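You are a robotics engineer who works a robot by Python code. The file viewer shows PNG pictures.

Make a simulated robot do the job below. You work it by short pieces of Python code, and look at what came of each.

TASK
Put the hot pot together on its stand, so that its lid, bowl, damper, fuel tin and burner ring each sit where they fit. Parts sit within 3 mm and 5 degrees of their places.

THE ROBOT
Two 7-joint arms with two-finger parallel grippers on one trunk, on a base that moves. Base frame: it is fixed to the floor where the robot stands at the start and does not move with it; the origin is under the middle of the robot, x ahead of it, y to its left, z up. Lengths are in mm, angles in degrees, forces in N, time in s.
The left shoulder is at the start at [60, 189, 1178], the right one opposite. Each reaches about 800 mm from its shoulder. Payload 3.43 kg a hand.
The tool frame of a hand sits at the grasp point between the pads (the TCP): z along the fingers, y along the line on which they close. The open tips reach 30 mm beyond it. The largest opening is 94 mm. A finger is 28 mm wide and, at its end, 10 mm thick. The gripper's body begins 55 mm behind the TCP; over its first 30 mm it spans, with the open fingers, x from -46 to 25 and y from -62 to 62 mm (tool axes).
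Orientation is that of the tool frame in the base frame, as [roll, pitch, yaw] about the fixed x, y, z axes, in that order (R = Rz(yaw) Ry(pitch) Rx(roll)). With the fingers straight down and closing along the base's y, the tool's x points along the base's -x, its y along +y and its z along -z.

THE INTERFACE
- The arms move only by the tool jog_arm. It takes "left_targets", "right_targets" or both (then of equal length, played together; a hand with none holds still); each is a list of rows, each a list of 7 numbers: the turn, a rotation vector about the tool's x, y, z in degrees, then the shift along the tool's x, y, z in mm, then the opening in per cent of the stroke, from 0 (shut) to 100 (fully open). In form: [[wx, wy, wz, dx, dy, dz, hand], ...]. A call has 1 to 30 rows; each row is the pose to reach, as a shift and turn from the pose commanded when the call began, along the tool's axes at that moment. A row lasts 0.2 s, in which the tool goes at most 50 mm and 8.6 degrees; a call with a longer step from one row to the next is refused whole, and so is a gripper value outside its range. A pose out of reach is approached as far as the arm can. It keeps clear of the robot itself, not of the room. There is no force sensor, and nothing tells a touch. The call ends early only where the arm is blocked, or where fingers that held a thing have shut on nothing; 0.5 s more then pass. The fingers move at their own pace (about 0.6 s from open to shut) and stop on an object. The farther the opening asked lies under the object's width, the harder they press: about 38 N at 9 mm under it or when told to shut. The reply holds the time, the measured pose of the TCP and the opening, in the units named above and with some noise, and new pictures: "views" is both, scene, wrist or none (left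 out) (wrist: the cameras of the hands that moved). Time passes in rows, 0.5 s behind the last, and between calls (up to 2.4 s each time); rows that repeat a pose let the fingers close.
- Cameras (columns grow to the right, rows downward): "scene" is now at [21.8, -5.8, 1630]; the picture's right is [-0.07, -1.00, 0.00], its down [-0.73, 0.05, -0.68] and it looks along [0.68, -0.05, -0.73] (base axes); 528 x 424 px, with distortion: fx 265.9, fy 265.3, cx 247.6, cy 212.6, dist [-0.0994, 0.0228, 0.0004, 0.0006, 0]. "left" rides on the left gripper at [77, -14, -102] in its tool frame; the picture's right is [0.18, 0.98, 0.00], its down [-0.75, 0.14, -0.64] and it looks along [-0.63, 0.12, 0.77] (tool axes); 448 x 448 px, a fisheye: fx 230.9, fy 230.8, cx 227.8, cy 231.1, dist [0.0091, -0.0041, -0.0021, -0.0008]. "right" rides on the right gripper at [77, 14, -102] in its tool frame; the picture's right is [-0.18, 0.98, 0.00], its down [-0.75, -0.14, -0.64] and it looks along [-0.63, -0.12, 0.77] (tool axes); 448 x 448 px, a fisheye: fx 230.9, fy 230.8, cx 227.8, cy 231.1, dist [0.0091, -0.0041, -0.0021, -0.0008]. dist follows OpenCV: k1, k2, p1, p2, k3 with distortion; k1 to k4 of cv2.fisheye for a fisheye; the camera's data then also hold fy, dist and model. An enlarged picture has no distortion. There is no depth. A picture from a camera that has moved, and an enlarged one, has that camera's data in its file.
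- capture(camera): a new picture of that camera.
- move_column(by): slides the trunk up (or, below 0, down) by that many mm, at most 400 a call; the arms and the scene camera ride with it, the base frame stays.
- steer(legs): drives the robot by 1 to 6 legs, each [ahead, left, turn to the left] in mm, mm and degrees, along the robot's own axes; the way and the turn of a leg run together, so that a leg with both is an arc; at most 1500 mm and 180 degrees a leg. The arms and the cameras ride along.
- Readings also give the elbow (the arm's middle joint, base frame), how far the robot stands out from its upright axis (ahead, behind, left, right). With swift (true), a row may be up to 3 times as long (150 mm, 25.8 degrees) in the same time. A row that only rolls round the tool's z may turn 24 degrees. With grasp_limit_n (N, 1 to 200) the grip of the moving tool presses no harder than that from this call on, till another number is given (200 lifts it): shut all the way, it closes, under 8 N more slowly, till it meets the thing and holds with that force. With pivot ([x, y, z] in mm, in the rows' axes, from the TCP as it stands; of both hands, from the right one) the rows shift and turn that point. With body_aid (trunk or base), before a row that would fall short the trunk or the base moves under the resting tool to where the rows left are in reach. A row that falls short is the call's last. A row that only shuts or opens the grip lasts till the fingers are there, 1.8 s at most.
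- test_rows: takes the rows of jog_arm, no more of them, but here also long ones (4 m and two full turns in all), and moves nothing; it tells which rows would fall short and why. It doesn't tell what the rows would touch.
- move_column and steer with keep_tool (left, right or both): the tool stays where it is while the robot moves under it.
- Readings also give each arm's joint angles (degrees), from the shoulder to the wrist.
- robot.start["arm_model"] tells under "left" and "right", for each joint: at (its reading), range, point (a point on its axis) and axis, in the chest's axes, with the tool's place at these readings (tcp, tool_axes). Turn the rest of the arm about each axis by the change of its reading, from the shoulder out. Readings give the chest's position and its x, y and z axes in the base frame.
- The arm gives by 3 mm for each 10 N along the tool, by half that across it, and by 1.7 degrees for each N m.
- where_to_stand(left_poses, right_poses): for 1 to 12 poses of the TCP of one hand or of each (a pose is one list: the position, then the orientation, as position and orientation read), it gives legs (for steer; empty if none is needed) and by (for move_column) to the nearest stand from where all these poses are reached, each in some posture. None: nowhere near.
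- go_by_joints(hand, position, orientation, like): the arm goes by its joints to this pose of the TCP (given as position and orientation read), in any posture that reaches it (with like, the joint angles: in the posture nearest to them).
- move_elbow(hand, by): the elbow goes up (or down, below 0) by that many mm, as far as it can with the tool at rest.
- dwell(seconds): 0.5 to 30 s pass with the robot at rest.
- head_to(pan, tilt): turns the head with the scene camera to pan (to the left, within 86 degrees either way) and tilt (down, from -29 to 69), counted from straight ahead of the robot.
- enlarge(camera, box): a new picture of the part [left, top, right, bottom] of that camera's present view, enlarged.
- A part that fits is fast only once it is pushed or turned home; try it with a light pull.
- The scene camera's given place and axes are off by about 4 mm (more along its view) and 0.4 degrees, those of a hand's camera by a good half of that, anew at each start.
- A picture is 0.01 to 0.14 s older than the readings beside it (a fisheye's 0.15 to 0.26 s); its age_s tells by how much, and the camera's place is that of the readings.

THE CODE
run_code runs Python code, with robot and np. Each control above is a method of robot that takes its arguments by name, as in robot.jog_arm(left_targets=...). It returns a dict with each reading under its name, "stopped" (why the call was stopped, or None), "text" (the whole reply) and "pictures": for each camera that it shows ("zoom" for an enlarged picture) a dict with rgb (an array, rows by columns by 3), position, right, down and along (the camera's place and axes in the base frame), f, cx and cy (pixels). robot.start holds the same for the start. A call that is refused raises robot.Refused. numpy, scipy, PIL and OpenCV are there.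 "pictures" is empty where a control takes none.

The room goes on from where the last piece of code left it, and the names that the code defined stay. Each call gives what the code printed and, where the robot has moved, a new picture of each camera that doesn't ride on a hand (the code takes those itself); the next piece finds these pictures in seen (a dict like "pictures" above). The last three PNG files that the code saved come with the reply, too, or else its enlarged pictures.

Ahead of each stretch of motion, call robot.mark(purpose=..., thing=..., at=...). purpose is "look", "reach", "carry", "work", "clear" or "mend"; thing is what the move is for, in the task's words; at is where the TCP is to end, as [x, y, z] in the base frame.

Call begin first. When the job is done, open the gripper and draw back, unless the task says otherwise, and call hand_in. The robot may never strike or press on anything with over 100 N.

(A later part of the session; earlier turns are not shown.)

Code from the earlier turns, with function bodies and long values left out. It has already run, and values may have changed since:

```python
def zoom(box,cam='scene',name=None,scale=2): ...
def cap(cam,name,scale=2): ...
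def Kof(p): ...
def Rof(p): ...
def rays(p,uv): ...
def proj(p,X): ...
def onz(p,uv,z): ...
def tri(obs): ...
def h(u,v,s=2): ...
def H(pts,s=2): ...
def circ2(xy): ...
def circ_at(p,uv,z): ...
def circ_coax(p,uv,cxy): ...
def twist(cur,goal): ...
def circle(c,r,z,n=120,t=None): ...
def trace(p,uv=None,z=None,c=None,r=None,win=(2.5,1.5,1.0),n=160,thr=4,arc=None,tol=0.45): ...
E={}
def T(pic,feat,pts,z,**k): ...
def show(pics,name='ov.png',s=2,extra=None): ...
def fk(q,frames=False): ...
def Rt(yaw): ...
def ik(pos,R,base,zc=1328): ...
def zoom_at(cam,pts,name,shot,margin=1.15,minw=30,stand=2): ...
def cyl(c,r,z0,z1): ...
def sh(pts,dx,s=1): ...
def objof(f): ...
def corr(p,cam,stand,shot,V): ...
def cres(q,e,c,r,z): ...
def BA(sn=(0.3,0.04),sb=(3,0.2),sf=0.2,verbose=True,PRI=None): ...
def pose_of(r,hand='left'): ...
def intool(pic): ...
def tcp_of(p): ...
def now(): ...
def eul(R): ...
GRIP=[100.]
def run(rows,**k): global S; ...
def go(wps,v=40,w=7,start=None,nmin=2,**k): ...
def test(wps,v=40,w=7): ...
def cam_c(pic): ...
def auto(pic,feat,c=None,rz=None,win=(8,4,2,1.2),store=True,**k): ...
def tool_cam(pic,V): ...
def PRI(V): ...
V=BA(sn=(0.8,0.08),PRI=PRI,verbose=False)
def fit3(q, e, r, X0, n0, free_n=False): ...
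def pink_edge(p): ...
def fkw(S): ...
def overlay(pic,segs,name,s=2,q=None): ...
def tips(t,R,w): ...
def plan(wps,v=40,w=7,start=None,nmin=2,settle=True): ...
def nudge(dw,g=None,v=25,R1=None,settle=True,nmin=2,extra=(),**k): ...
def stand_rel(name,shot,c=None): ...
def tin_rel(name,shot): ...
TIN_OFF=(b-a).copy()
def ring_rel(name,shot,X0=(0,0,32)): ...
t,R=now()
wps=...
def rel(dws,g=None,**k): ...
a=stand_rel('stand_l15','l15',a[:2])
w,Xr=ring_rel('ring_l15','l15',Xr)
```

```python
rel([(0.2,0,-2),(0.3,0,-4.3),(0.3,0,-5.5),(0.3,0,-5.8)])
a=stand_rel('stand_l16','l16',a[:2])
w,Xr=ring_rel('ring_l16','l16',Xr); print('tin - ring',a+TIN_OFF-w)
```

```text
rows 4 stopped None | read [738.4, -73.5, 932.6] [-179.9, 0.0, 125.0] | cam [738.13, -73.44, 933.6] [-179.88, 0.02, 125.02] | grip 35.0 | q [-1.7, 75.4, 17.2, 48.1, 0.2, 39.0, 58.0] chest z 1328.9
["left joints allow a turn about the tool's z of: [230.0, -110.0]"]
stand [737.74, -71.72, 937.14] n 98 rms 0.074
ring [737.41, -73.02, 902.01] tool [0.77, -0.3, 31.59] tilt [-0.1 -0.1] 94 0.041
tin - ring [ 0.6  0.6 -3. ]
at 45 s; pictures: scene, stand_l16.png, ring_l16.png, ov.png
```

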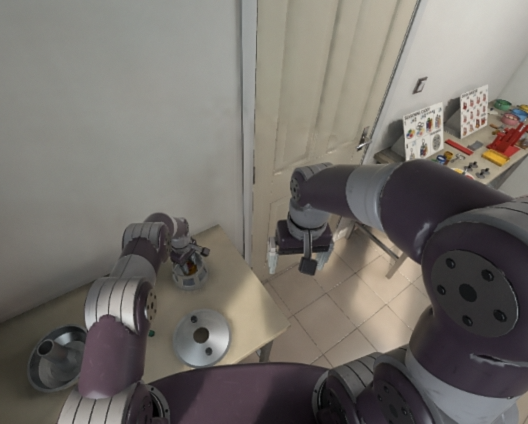

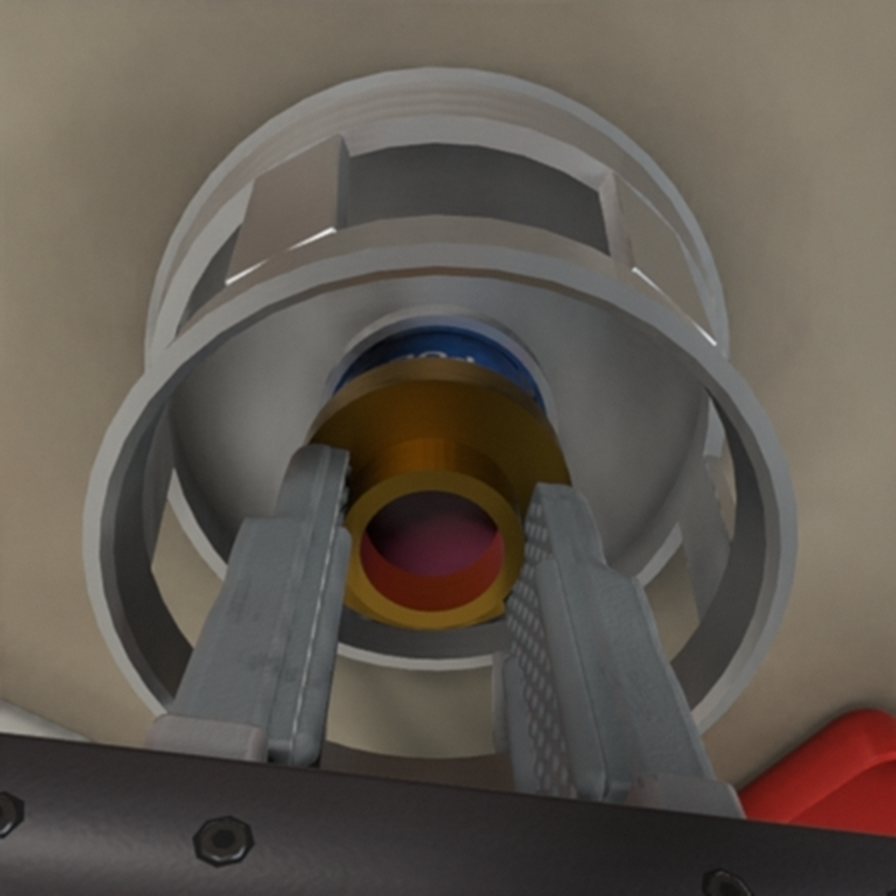

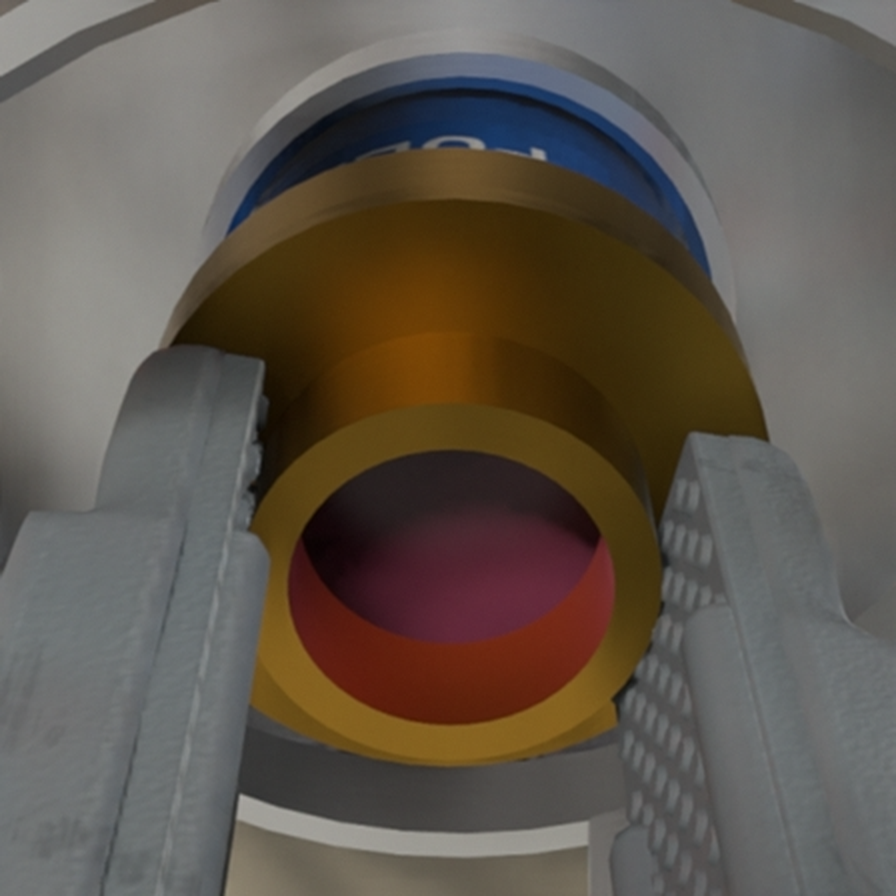

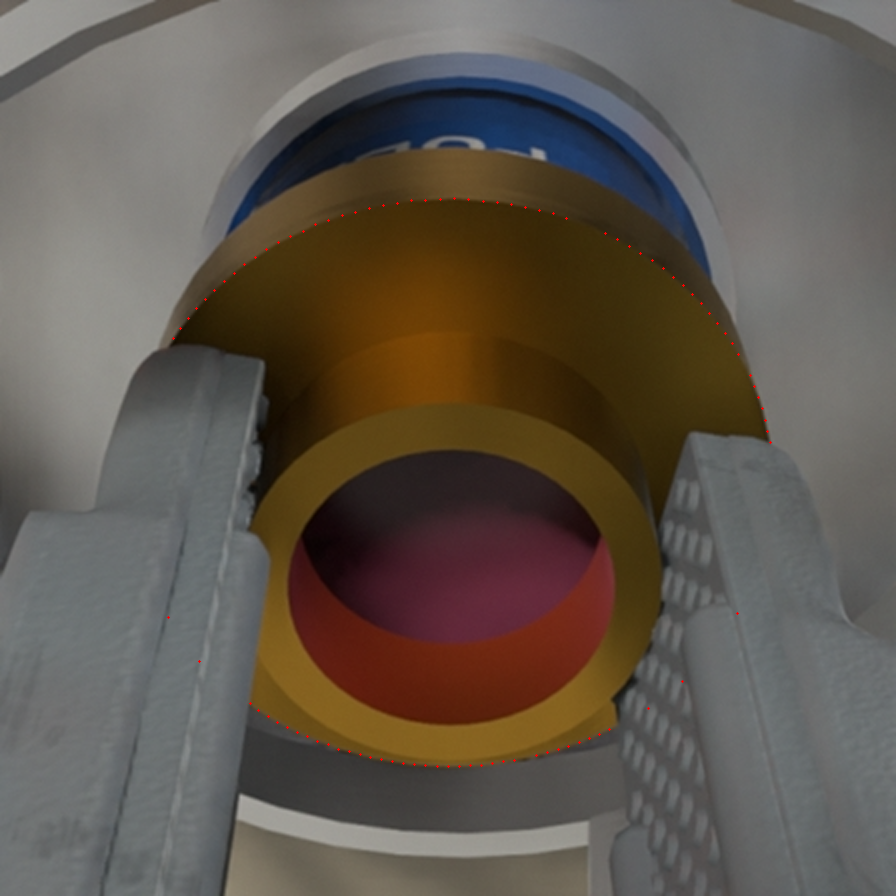

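```python
robot.mark(purpose='clear',thing='burner ring',at=[738,-73,1000])
run([[0,0,0,0,0,0,56]])
a=stand_rel('stand_l17','l17',a[:2])
w,Xr=ring_rel('ring_l17','l17',Xr); d=a+TIN_OFF-w; print('tin - ring',d)
cb=V['c_bowl']
if np.hypot(*d[:2])<1.6 and abs(d[2])<4.5:
    t,R=now()
    robot.mark(purpose='reach',thing='bowl',at=[float(cb[0]),float(cb[1]),990])
    wps=[([t[0],t[1],985],125,58),([790,-75,1052],126,75),([1040,-65,1090],129,80),([cb[0]-25,cb[1]-30,1080],130,80),([cb[0],cb[1],1045],130,80)]
    test(wps,v=45); go(wps,v=45)
    zoom_at('scene',cyl([738,-72],75,850,935),'stand_s18','s18')
    zoom_at('left',cyl(cb,30,990,1003),'chim_l18','l18',margin=1.1)
    zoom_at('left',cyl(cb,100,919,920),'bowl_l18','l18',margin=1.05)
```

```text
rows 1 stopped None | read [737.6, -72.6, 929.7] [-180.0, 0.0, 125.0] | cam [738.07, -72.91, 930.2] [179.99, 0.0, 124.99] | grip 53.3 | q [-1.8, 75.4, 17.5, 48.2, 0.1, 38.7, 58.0] chest z 1327.2
["left joints allow a turn about the tool's z of: [230.0, -110.0]"]
stand [736.86, -71.62, 936.12] n 87 rms 0.059
ring [736.66, -73.25, 900.99] tool [0.53, -1.36, 29.22] tilt [-0.1 -0. ] 124 0.035
tin - ring [ 0.5  1.  -3. ]
18 every row is in reach
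rows 18 stopped None | read [1203.5, 74.5, 1044.1] [-179.6, 0.1, 130.2] | cam [1203.2, 74.35, 1043.1] [-179.86, -0.05, 130.38] | grip 76.3 | q [60.8, 38.2, 32.0, 82.4, 0.6, 27.2, 0.3] chest z 1326.6
["left joints allow a turn about the tool's z of: [170.0, -170.0]"]
at 51 s; pictures: scene, stand_s18.png, chim_l18.png, bowl_l18.png
```

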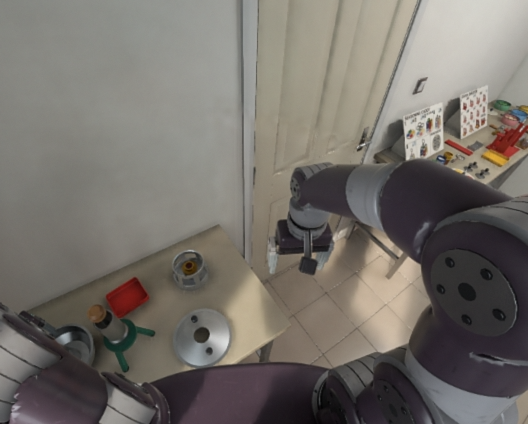

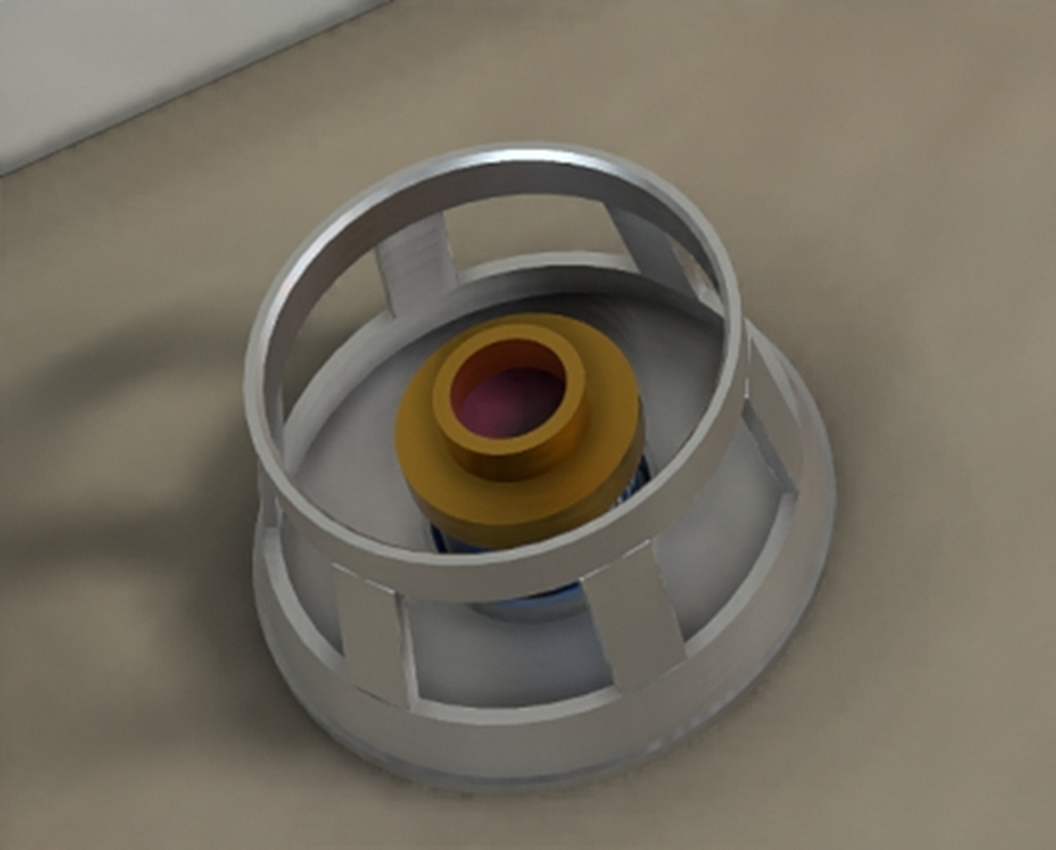

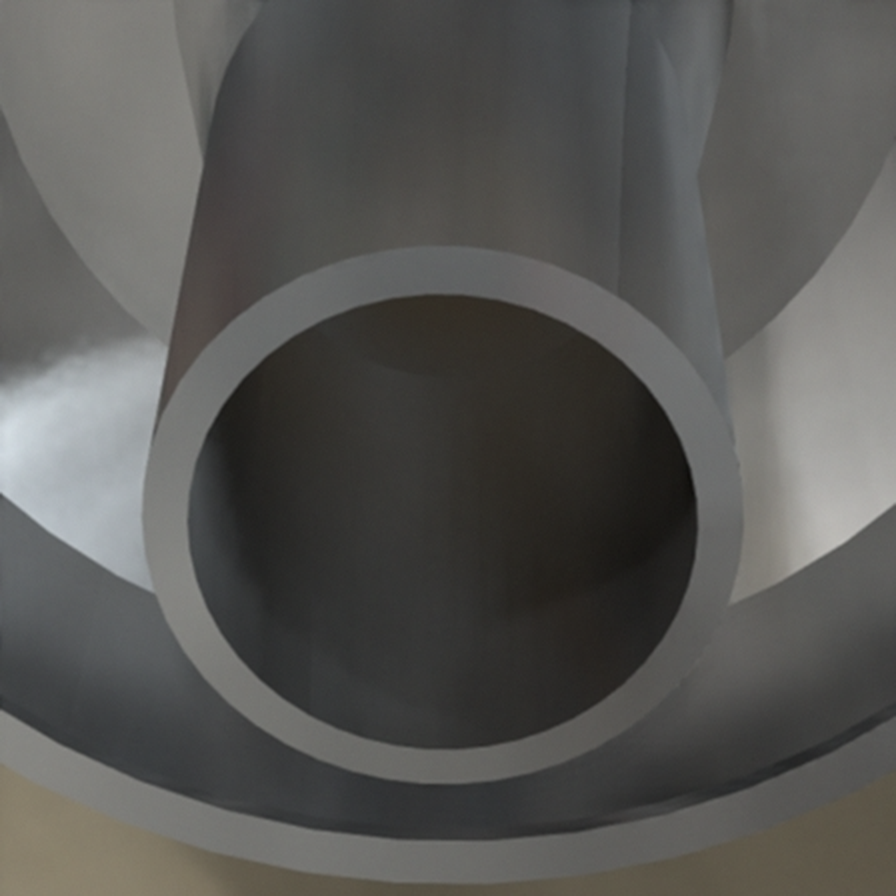

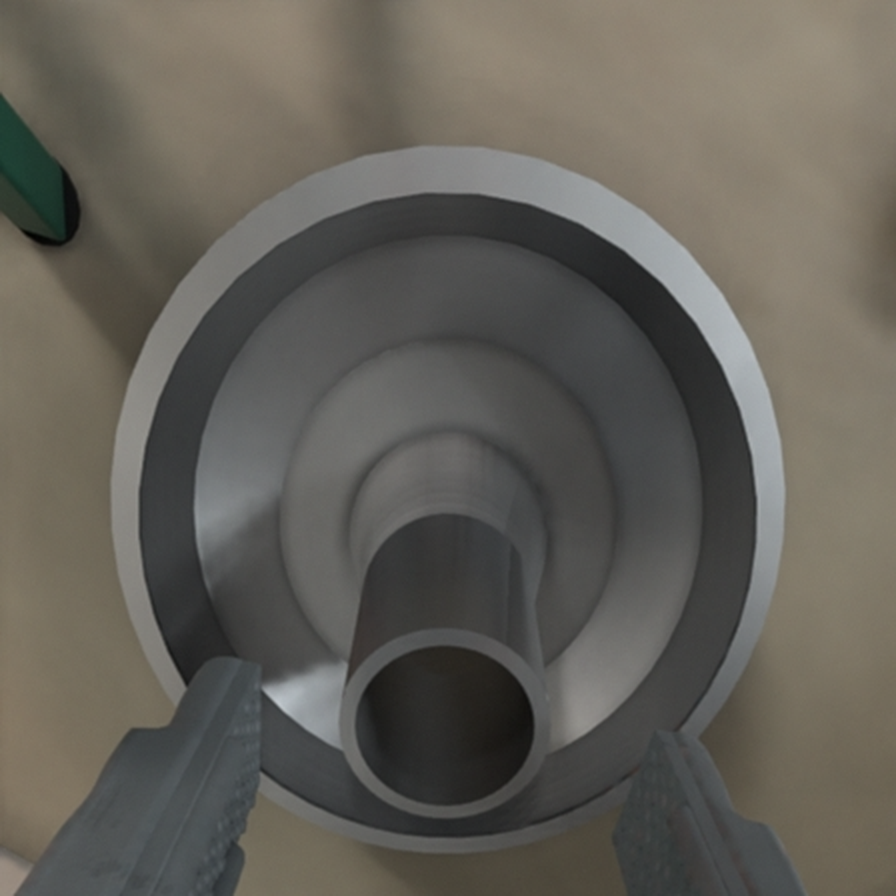

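```python
t,R=now(); dn=R.T@[0,0,-1]
o=trace(cam_c('chim_l18'),H([(141,510),(743,520),(443,245),(443,784)]),1002,tol=0.6); E[('chim_l18','chim_top')]=o; print(o['c'],o['r'],o['n'],V['f_chim_top'])
Xc,n,rms=fit3(tool_cam('chim_l18',V),o['e'],V['f_chim_top'][0],[0,0,42],dn); Wc=t+R@Xc; print(Xc,Wc,rms)
o=trace(cam_c('chim_l18'),H([(188,510),(698,520),(443,294),(443,749)]),Wc[2],tol=0.6); print('inner',o['c'],o['r'],o['n']); R_CI=o['r']
o=trace(cam_c('bowl_l18'),H([(110,495),(786,500),(448,145),(448,853)]),920,tol=0.6); E[('bowl_l18','bowl_rim')]=o; print(o['c'],o['r'],o['n'],V['f_bowl_rim'])
Xb,n,rms=fit3(tool_cam('bowl_l18',V),o['e'],V['f_bowl_rim'][0],[0,0,122],dn); Wb=t+R@Xb; print(Xb,Wb,rms)
q=cam_c('bowl_l18')
for nm,pts in dict(rim_in=[(139,505),(757,510),(448,193),(448,836)],knee=[(193,510),(703,512),(448,235)],floor=[(280,520),(617,520),(448,338)],cone0=[(350,530),(547,530),(448,430)],cone1=[(366,580),(448,513),(524,572)]).items(): print(nm,circ_coax(q,H(pts),Wc[:2]))
q=cam_c('bowl0')
for zz in (852,860,868,876,884): print(zz,np.round(np.linalg.norm(onz(q,H([(742,652),(790,638),(835,612),(880,582)]),zz)[:,:2]-V['c_bowl'],axis=1),1).tolist())
o=auto('stand_s18','stand_top'); o2=trace(cam_c('stand_s18'),H([(395,435),(641,400),(530,312),(505,525)]),901.5); print(o2['c'],o2['r'],o2['n'])
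zoom_at('right',cyl([738,-72],75,850,935),'stand_r18','r18'); auto('stand_r18','stand_top');
```

```text
[1202.1   73.1] 23.23847487625243 147 [  23.5 1001.9]
[-1.4 -1.4 43. ] [1202.9   72.4 1000.1] 0.022215850022294825
inner [1202.9   72.4] 19.962156955260813 160
[1202.1   73. ] 99.08193187179373 137 [ 99.8 920. ]
[ -0.9  -1.3 124.8] [1202.5   72.7  918.3] 0.1086492714338847
rim_in (np.float64(0.1437132102304682), np.float64(915.75), np.float64(92.9586703855691), array([1203. ,   72.5]))
knee (np.float64(0.017095283671497673), np.float64(883.25), np.float64(86.33138725457505), array([1202.9,   72.4]))
floor (np.float64(0.05111420491340312), np.float64(858.0), np.float64(62.31094383450807), array([1202.9,   72.4]))
cone0 (np.float64(0.07378993560666094), np.float64(857.0), np.float64(36.82569417956627), array([1202.9,   72.5]))
cone1 (np.float64(0.3755685174525916), np.float64(917.5), np.float64(25.20091275635382), array([1202.7,   72.1]))
852 [54.5, 56.6, 60.1, 71.6]
860 [65.7, 66.2, 66.6, 74.2]
868 [77.0, 76.4, 74.4, 78.5]
876 [88.4, 87.0, 83.2, 84.3]
884 [99.8, 97.8, 92.6, 91.3]
stand_s18 stand_top [737.21, -70.64] r 55.28 ( 57.87 ) n 150
[736.7 -72.2] 29.24812752236175 153
stand_r18 stand_top [736.82, -70.66] r 55.25 ( 57.87 ) n 111
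at 51 s; pictures: stand_r18.png
```

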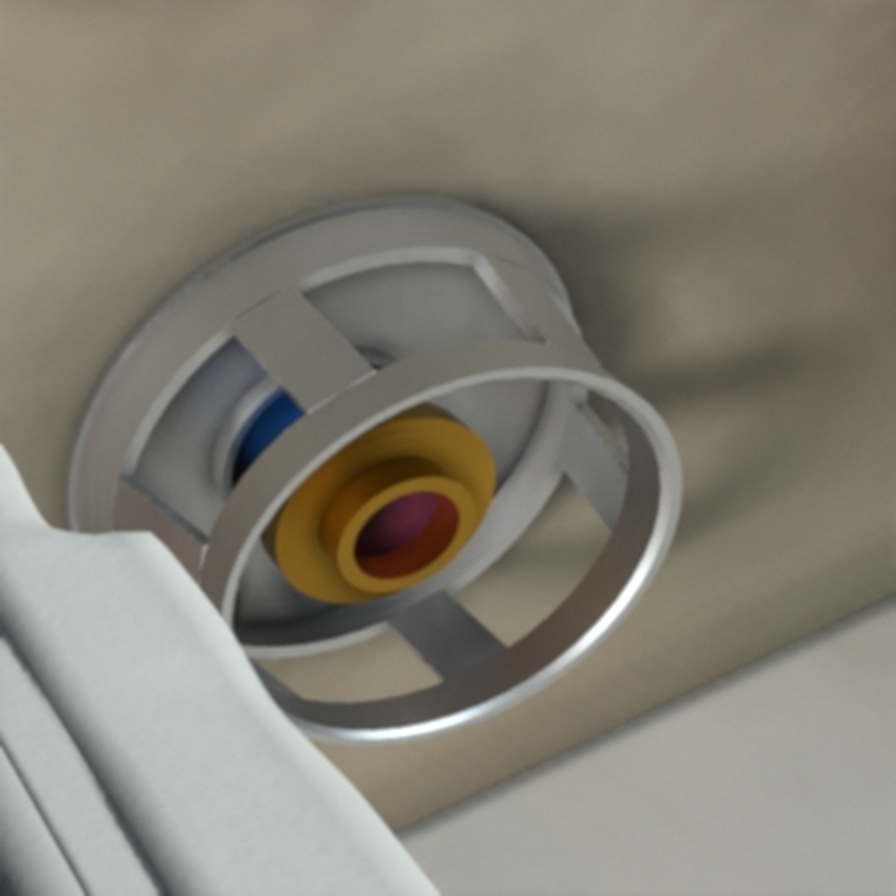

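```python
E.pop(('stand_s18','stand_top')); E.pop(('stand_r18','stand_top'))
auto('stand_s18','stand_top',c=[737.2,-70.8],win=(2,1.5,1.0)); auto('stand_r18','stand_top',c=[736.9,-70.8],win=(2,1.5,1.0))
robot.mark(purpose='reach',thing='bowl',at=[float(Wc[0]),float(Wc[1]),986])
nudge(Wc+[0,0,-14]-t,g=72,v=30,R1=Rt(130.3),extra=[0],grasp_limit_n=7)
def bowl_rel(shot,Xb0):
    t,R=now(); w=t+R@np.array(Xb0,float); name='bowl_'+shot; zoom_at('left',cyl(w,100,w[2],w[2]+1),name,shot,margin=1.08)
    o=trace(cam_c(name),None,w[2],w[:2],99.8,win=(4,3,2,1.2),tol=0.6); E[(name,'bowl_rim')]=o; show([name],'o1.png'); E.pop((name,'bowl_rim'))
    Xb,n,rms=fit3(tool_cam(name,V),o['e'],V['f_bowl_rim'][0],Xb0,[0,0,1],True); print('rim',np.round(t+R@Xb,2).tolist(),'tool',np.round(Xb,2).tolist(),'tilt',np.round(np.degrees((R@n)[:2]),2).tolist(),o['n'],round(rms,3))
    return t+R@Xb,Xb
wb,Xb=bowl_rel('l19',[0,0,68]); cap('left','left19')
```

```text
stand_s18 stand_top [737.19, -70.57] r 57.85 ( 57.87 ) n 160
stand_r18 stand_top [736.78, -70.35] r 57.83 ( 57.87 ) n 107
rows 7 stopped None | read [1200.9, 72.4, 987.7] [179.7, -0.3, 130.0] | cam [1200.94, 70.83, 986.9] [179.64, -0.29, 129.97] | grip 48.9 | q [60.1, 47.2, 33.1, 76.8, -0.8, 23.2, 1.9] chest z 1326.6
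["left joints allow a turn about the tool's z of: [170.0, -170.0]"]
rim [1201.45, 69.92, 918.67] tool [-1.37, -0.61, 68.22] tilt [-0.25, -0.06] 109 0.129
at 54 s; pictures: scene, bowl_l19.png, o1.png, left19.png
```

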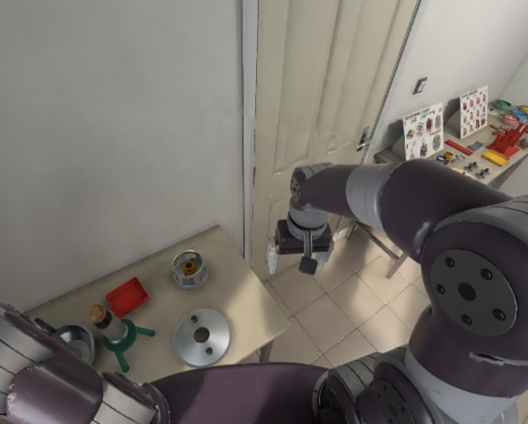

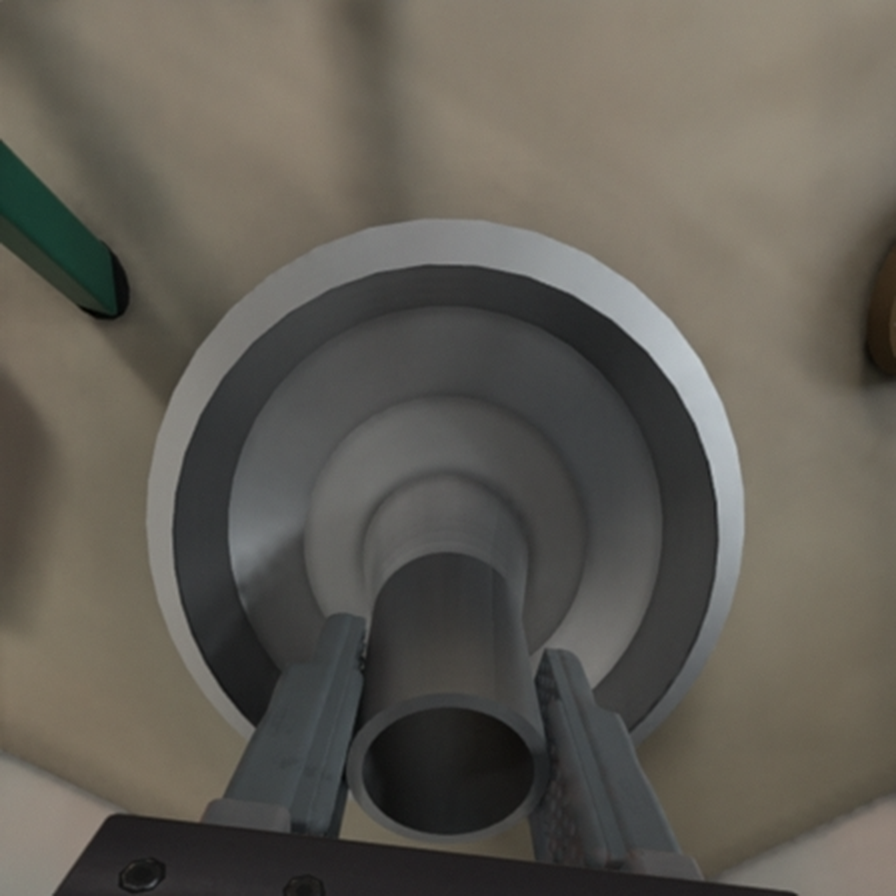

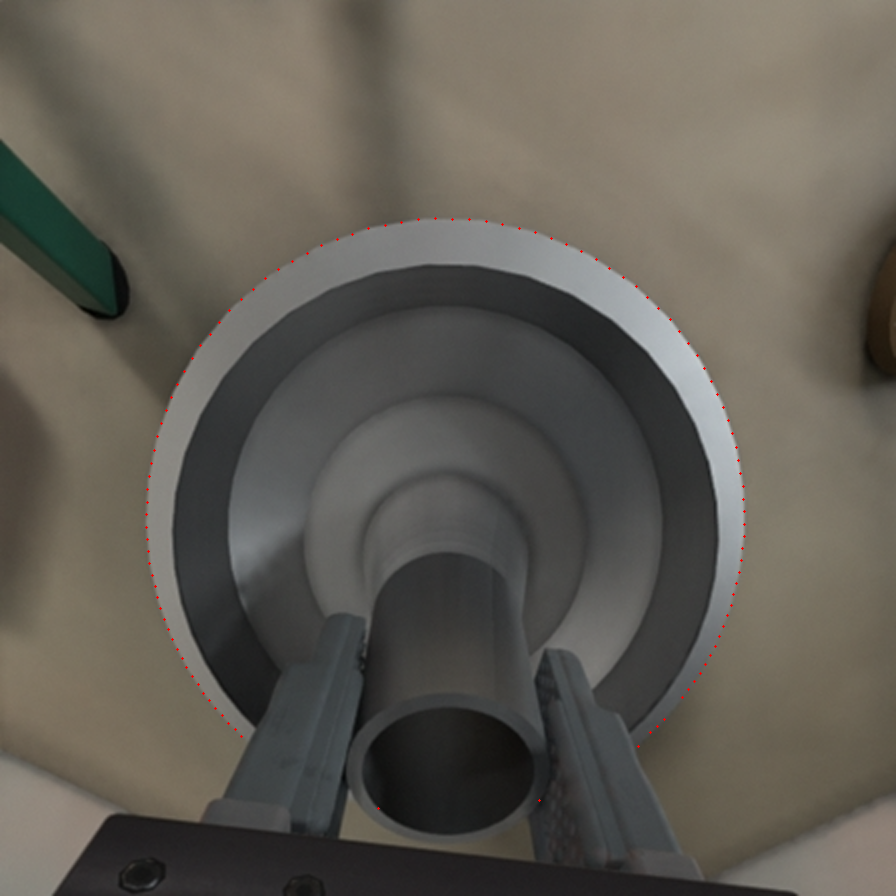

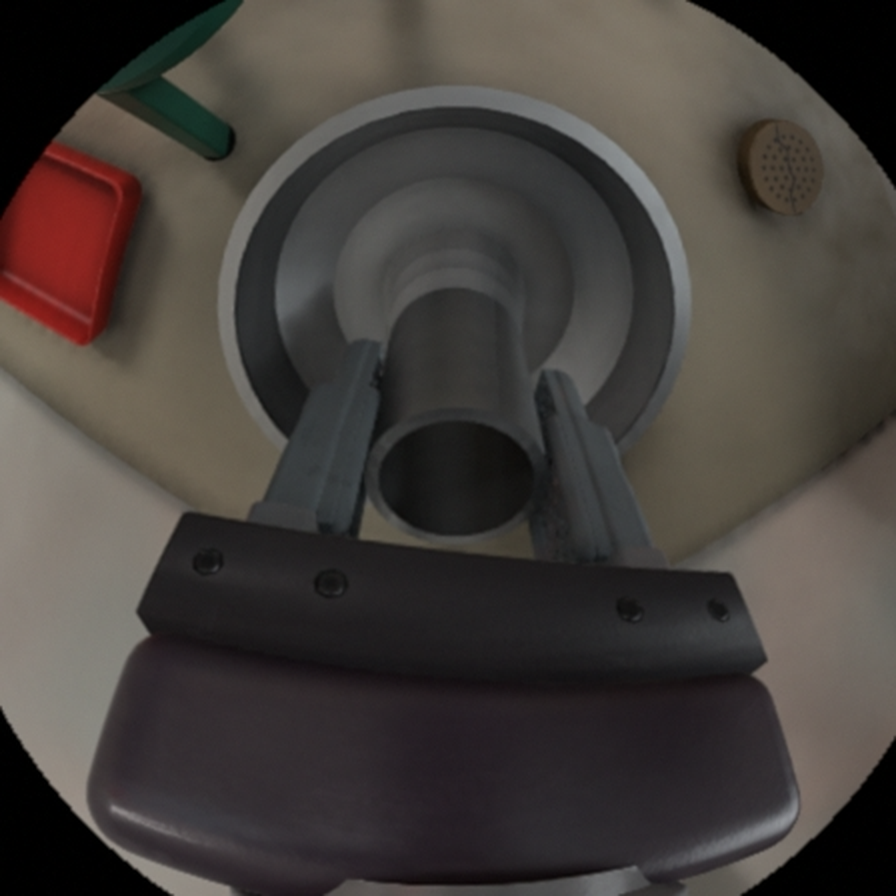

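```python
robot.mark(purpose='carry',thing='bowl',at=[737,-70.5,1064])
rel([(0,0,0.5),(0,0,4),(0,-1,14),(-1,-4,28),(-2,-8,37),(-2,-9,40)],grasp_limit_n=36)
wb,Xb=bowl_rel('l20',Xb)
t,R=now()
wps=[([1160,0,1085],130,0),([1030,-73,1110],128,0),([860,-76,1112],126,0),([745,-71,1107],125,0),([737,-70.5,1088],125,0)]
pts=test(wps,v=35); print(pts); print(np.linalg.norm(pts[:,:2]-V['c_press'],axis=1).min())
```

```text
rows 6 stopped None | read [1199.9, 64.9, 1026.3] [-179.8, -0.1, 129.8] | cam [1201.03, 63.31, 1025.4] [-179.97, -0.22, 129.89] | grip 48.6 | q [59.6, 41.9, 31.7, 79.4, 0.3, 27.0, 1.4] chest z 1328.0
["left joints allow a turn about the tool's z of: [170.0, -170.0]"]
rim [1201.14, 61.94, 957.19] tool [-1.39, -0.77, 68.2] tilt [-0.5, -0.38] 102 0.104
20 every row is in reach
[[1197.5   54.4 1035.2]
 [1188.5   36.7 1054.3]
 [1173.    14.5 1075.4]
 [1151.4   -8.4 1088.8]
 [1125.8  -29.9 1096.9]
 [1097.9  -49.  1103. ]
 [1067.5  -64.3 1107.4]
 [1034.4  -72.7 1109.9]
 [1000.   -74.  1110.6]
 [ 965.6  -74.9 1111.2]
 [ 931.3  -75.5 1111.6]
 [ 896.9  -75.9 1111.9]
 [ 862.5  -76.  1112. ]
 [ 828.1  -75.4 1111.8]
 [ 793.8  -73.8 1111. ]
 [ 762.9  -72.1 1109.3]
 [ 742.2  -70.8 1104. ]
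 [ 738.3  -70.6 1092.6]
 [ 737.2  -70.5 1088.7]
 [ 737.   -70.5 1088. ]]
174.18823121902145
at 56 s; pictures: scene, bowl_l20.png, o1.png
```

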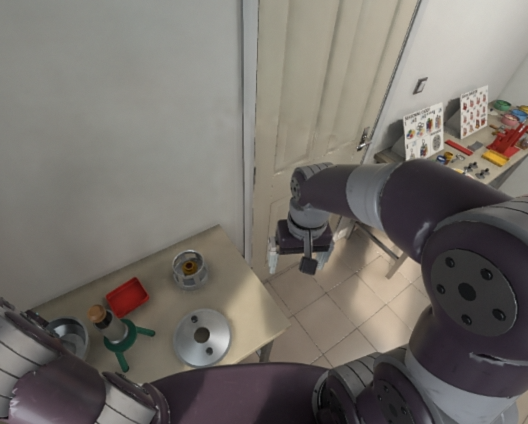

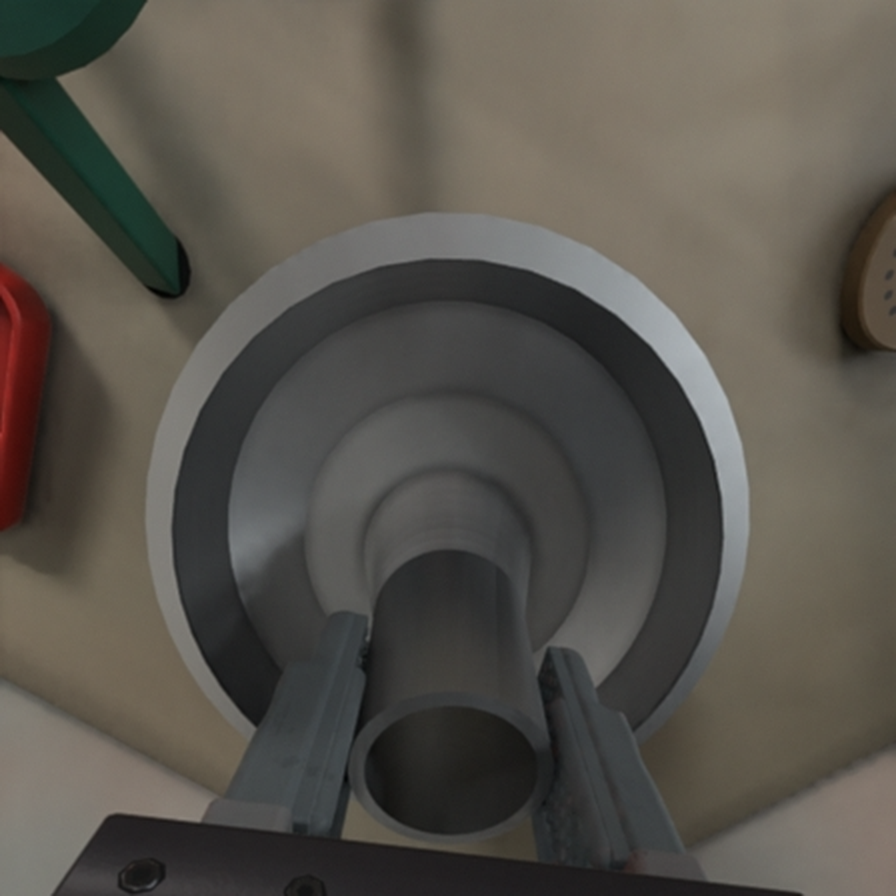

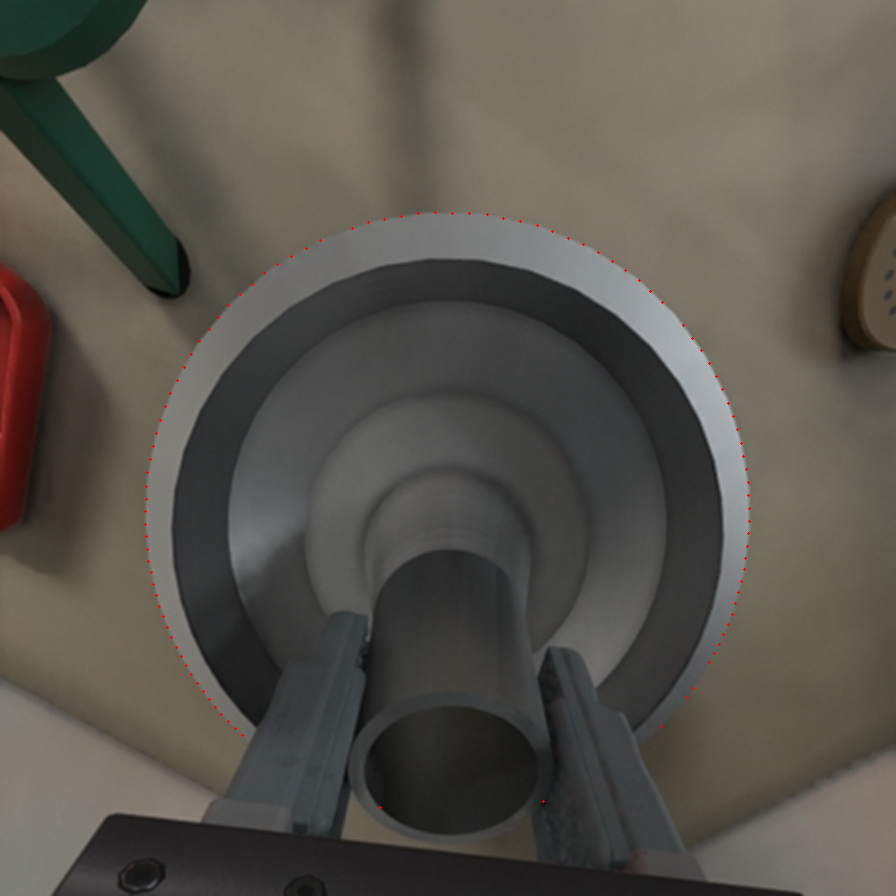

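```python
wps[-1]=([737.3,-70,1087],125,0)
go(wps,v=35)
wb,Xb=bowl_rel('l21',Xb)
```

```text
rows 20 stopped None | read [737.6, -69.3, 1087.1] [179.8, 0.2, 125.1] | cam [736.94, -70.63, 1087.03] [179.68, 0.11, 125.21] | grip 48.6 | q [-2.2, 50.4, 19.4, 62.8, -0.4, 47.5, 58.9] chest z 1327.5
["left joints allow a turn about the tool's z of: [230.0, -110.0]"]
rim [737.51, -72.48, 1018.78] tool [-1.71, -0.98, 68.25] tilt [0.16, -0.55] 97 0.158
at 61 s; pictures: scene, bowl_l21.png, o1.png
```

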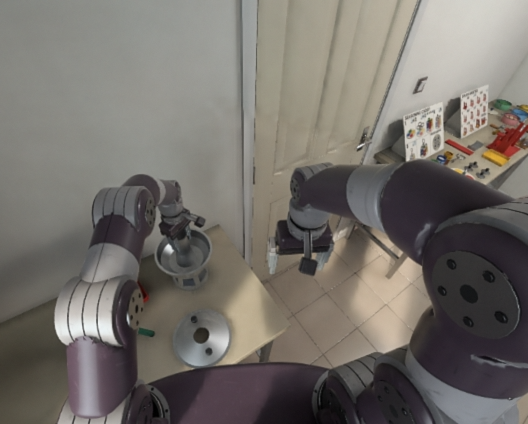

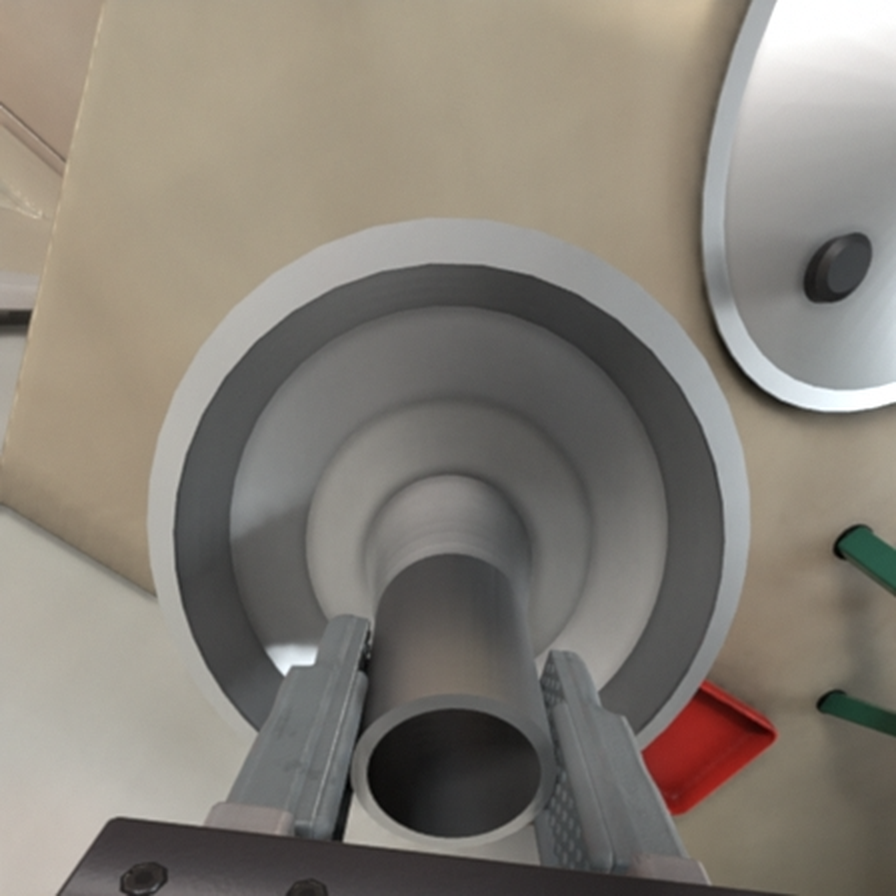

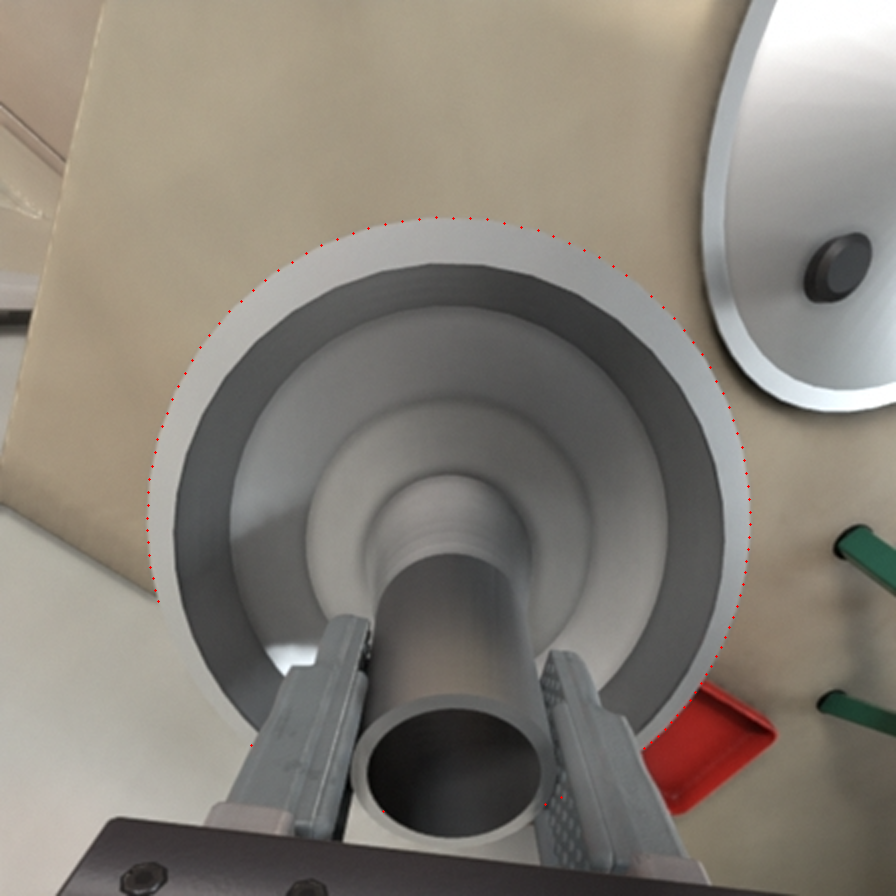

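```python
for cam,s_ in [('scene','s21'),('right','r21')]:
    zoom_at(cam,np.r_[cyl([738,-72],75,850,860),cyl([738,-72],100,1015,1020)],'pot_'+s_,s_,margin=1.05)
    overlay('pot_'+s_,[circle([737.1,-70.5],*V['f_stand_top']),circle([737.1,-70.5],*V['f_stand_base']),circle(wb,99.8,wb[2])],'o_'+cam+'.png')
```

```text
at 61 s; pictures: o_scene.png, pot_r21.png, o_right.png
```

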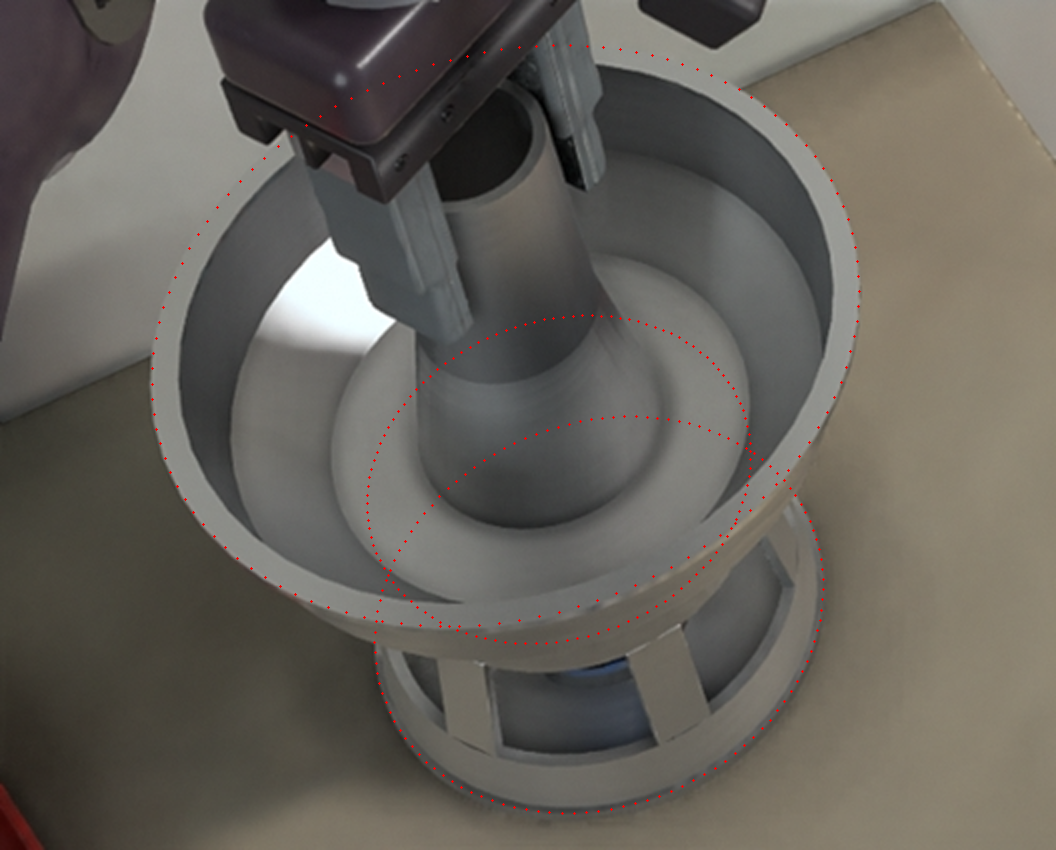

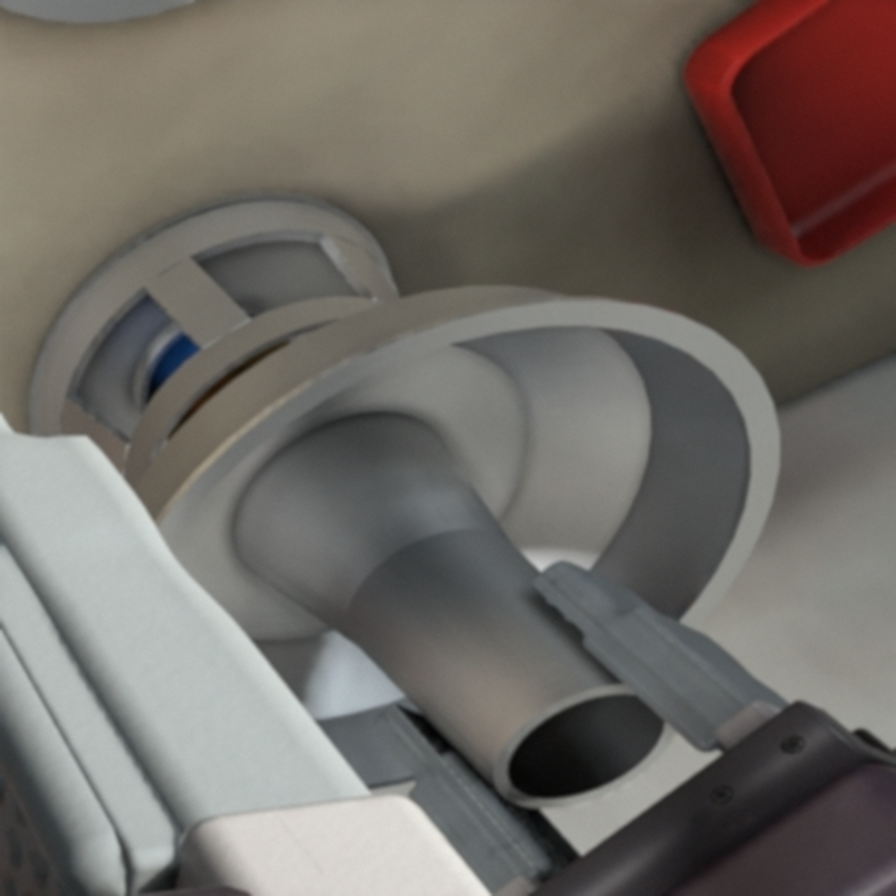

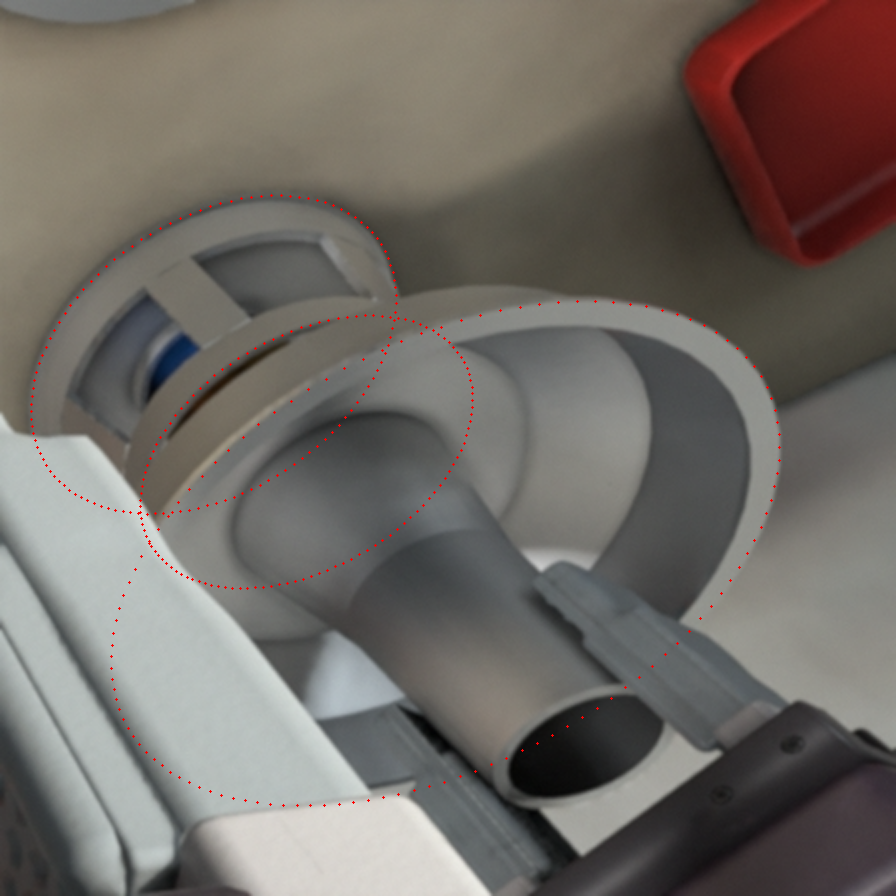

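```python
def chim_rel(shot,X0=(0,0,-13.6)):
    t,R=now(); w=t+R@np.array(X0,float); name='chim_'+shot; zoom_at('left',cyl(w,27,w[2],w[2]+1),name,shot,margin=1.1)
    o=trace(cam_c(name),None,w[2],w[:2],R_CI,win=(14,8,4,2,1.2),tol=0.7)
    X,n,rms=fit3(tool_cam(name,V),o['e'],R_CI,X0,[0,0,1],False); print('chim',np.round(t+R@X,2).tolist(),'tool',np.round(X,2).tolist(),o['n'],round(rms,3)); return t+R@X,X
wc,Xc=chim_rel('l21',(-1.2,-0.4,-13.6))
print('axis tilt (down)',np.degrees((wb-wc)[:2]/82),'foot',wb+(wb-wc)*66/82)
def ext(n,wb):
    out=[]
    for cam,s_ in [('scene','s%d'%n),('right','r%d'%n)]:
        nm='pot_'+s_
        zoom_at(cam,np.r_[cyl([738,-72],75,850,860),cyl([738,-72],100,wb[2],wb[2]+1)],nm,s_,margin=1.05)
        o=auto(nm,'bowl_rim',c=wb[:2],rz=(99.8,wb[2]),win=(2.5,1.5,1.0),store=False,thr=3)
        o2=auto(nm,'stand_base',c=[737.1,-70.5],win=(1.5,1.0),store=False,thr=3,arc=[(10,190)])
        zoom_at(cam,cyl(V['c_lid'],102,850,880),'lid_'+s_,s_); o3=auto('lid_'+s_,'lid_rim',win=(3,1.5,1.0),store=False)
        print('   bowl-stand via lid',o['c']-(o3['c']+V['c_stand']-V['c_lid']))
ext(21,wb)
zoom_at('left',cyl(V['c_lid'],100,858,862),'lid_l21','l21',margin=1.05); o3=auto('lid_l21','lid_rim',win=(4,2,1.0),store=False); print('left via lid',wb[:2]-(o3['c']+V['c_stand']-V['c_lid']))
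print(V['c_stand'],V['c_lid'])
import os
for f in ['lid_l21.png','lid_r21.png','pot_r21.png','lid_s21.png','pot_s21.png','chim_l21.png']: os.remove(f)
```

```text
chim [737.54, -71.35, 1100.73] tool [-0.95, 0.15, -13.7] 123 0.075
axis tilt (down) [-0.  -0.8] foot [737.5 -73.4 952.8]
pot_s21 bowl_rim [737.68, -72.13] r 100.07 ( 99.8 ) n 88
pot_s21 stand_base [737.12, -70.45] r 71.86 ( 71.8 ) n 68
lid_s21 lid_rim [779.53, 177.99] r 98.78 ( 98.83 ) n 134
   bowl-stand via lid [ 0.5 -1.6]
pot_r21 bowl_rim [736.93, -72.64] r 100.5 ( 99.8 ) n 63
pot_r21 stand_base [736.37, -69.86] r 71.63 ( 71.8 ) n 56
lid_r21 lid_rim [778.76, 178.22] r 98.69 ( 98.83 ) n 142
   bowl-stand via lid [ 0.6 -2.3]
lid_l21 lid_rim [778.97, 176.8] r 98.58 ( 98.83 ) n 135
left via lid [ 0.9 -0.7]
[738.1 -71.2] [780.4 177.3]
at 61 s; pictures: 308_zoom.png, 310_zoom.png, 312_zoom.png
```

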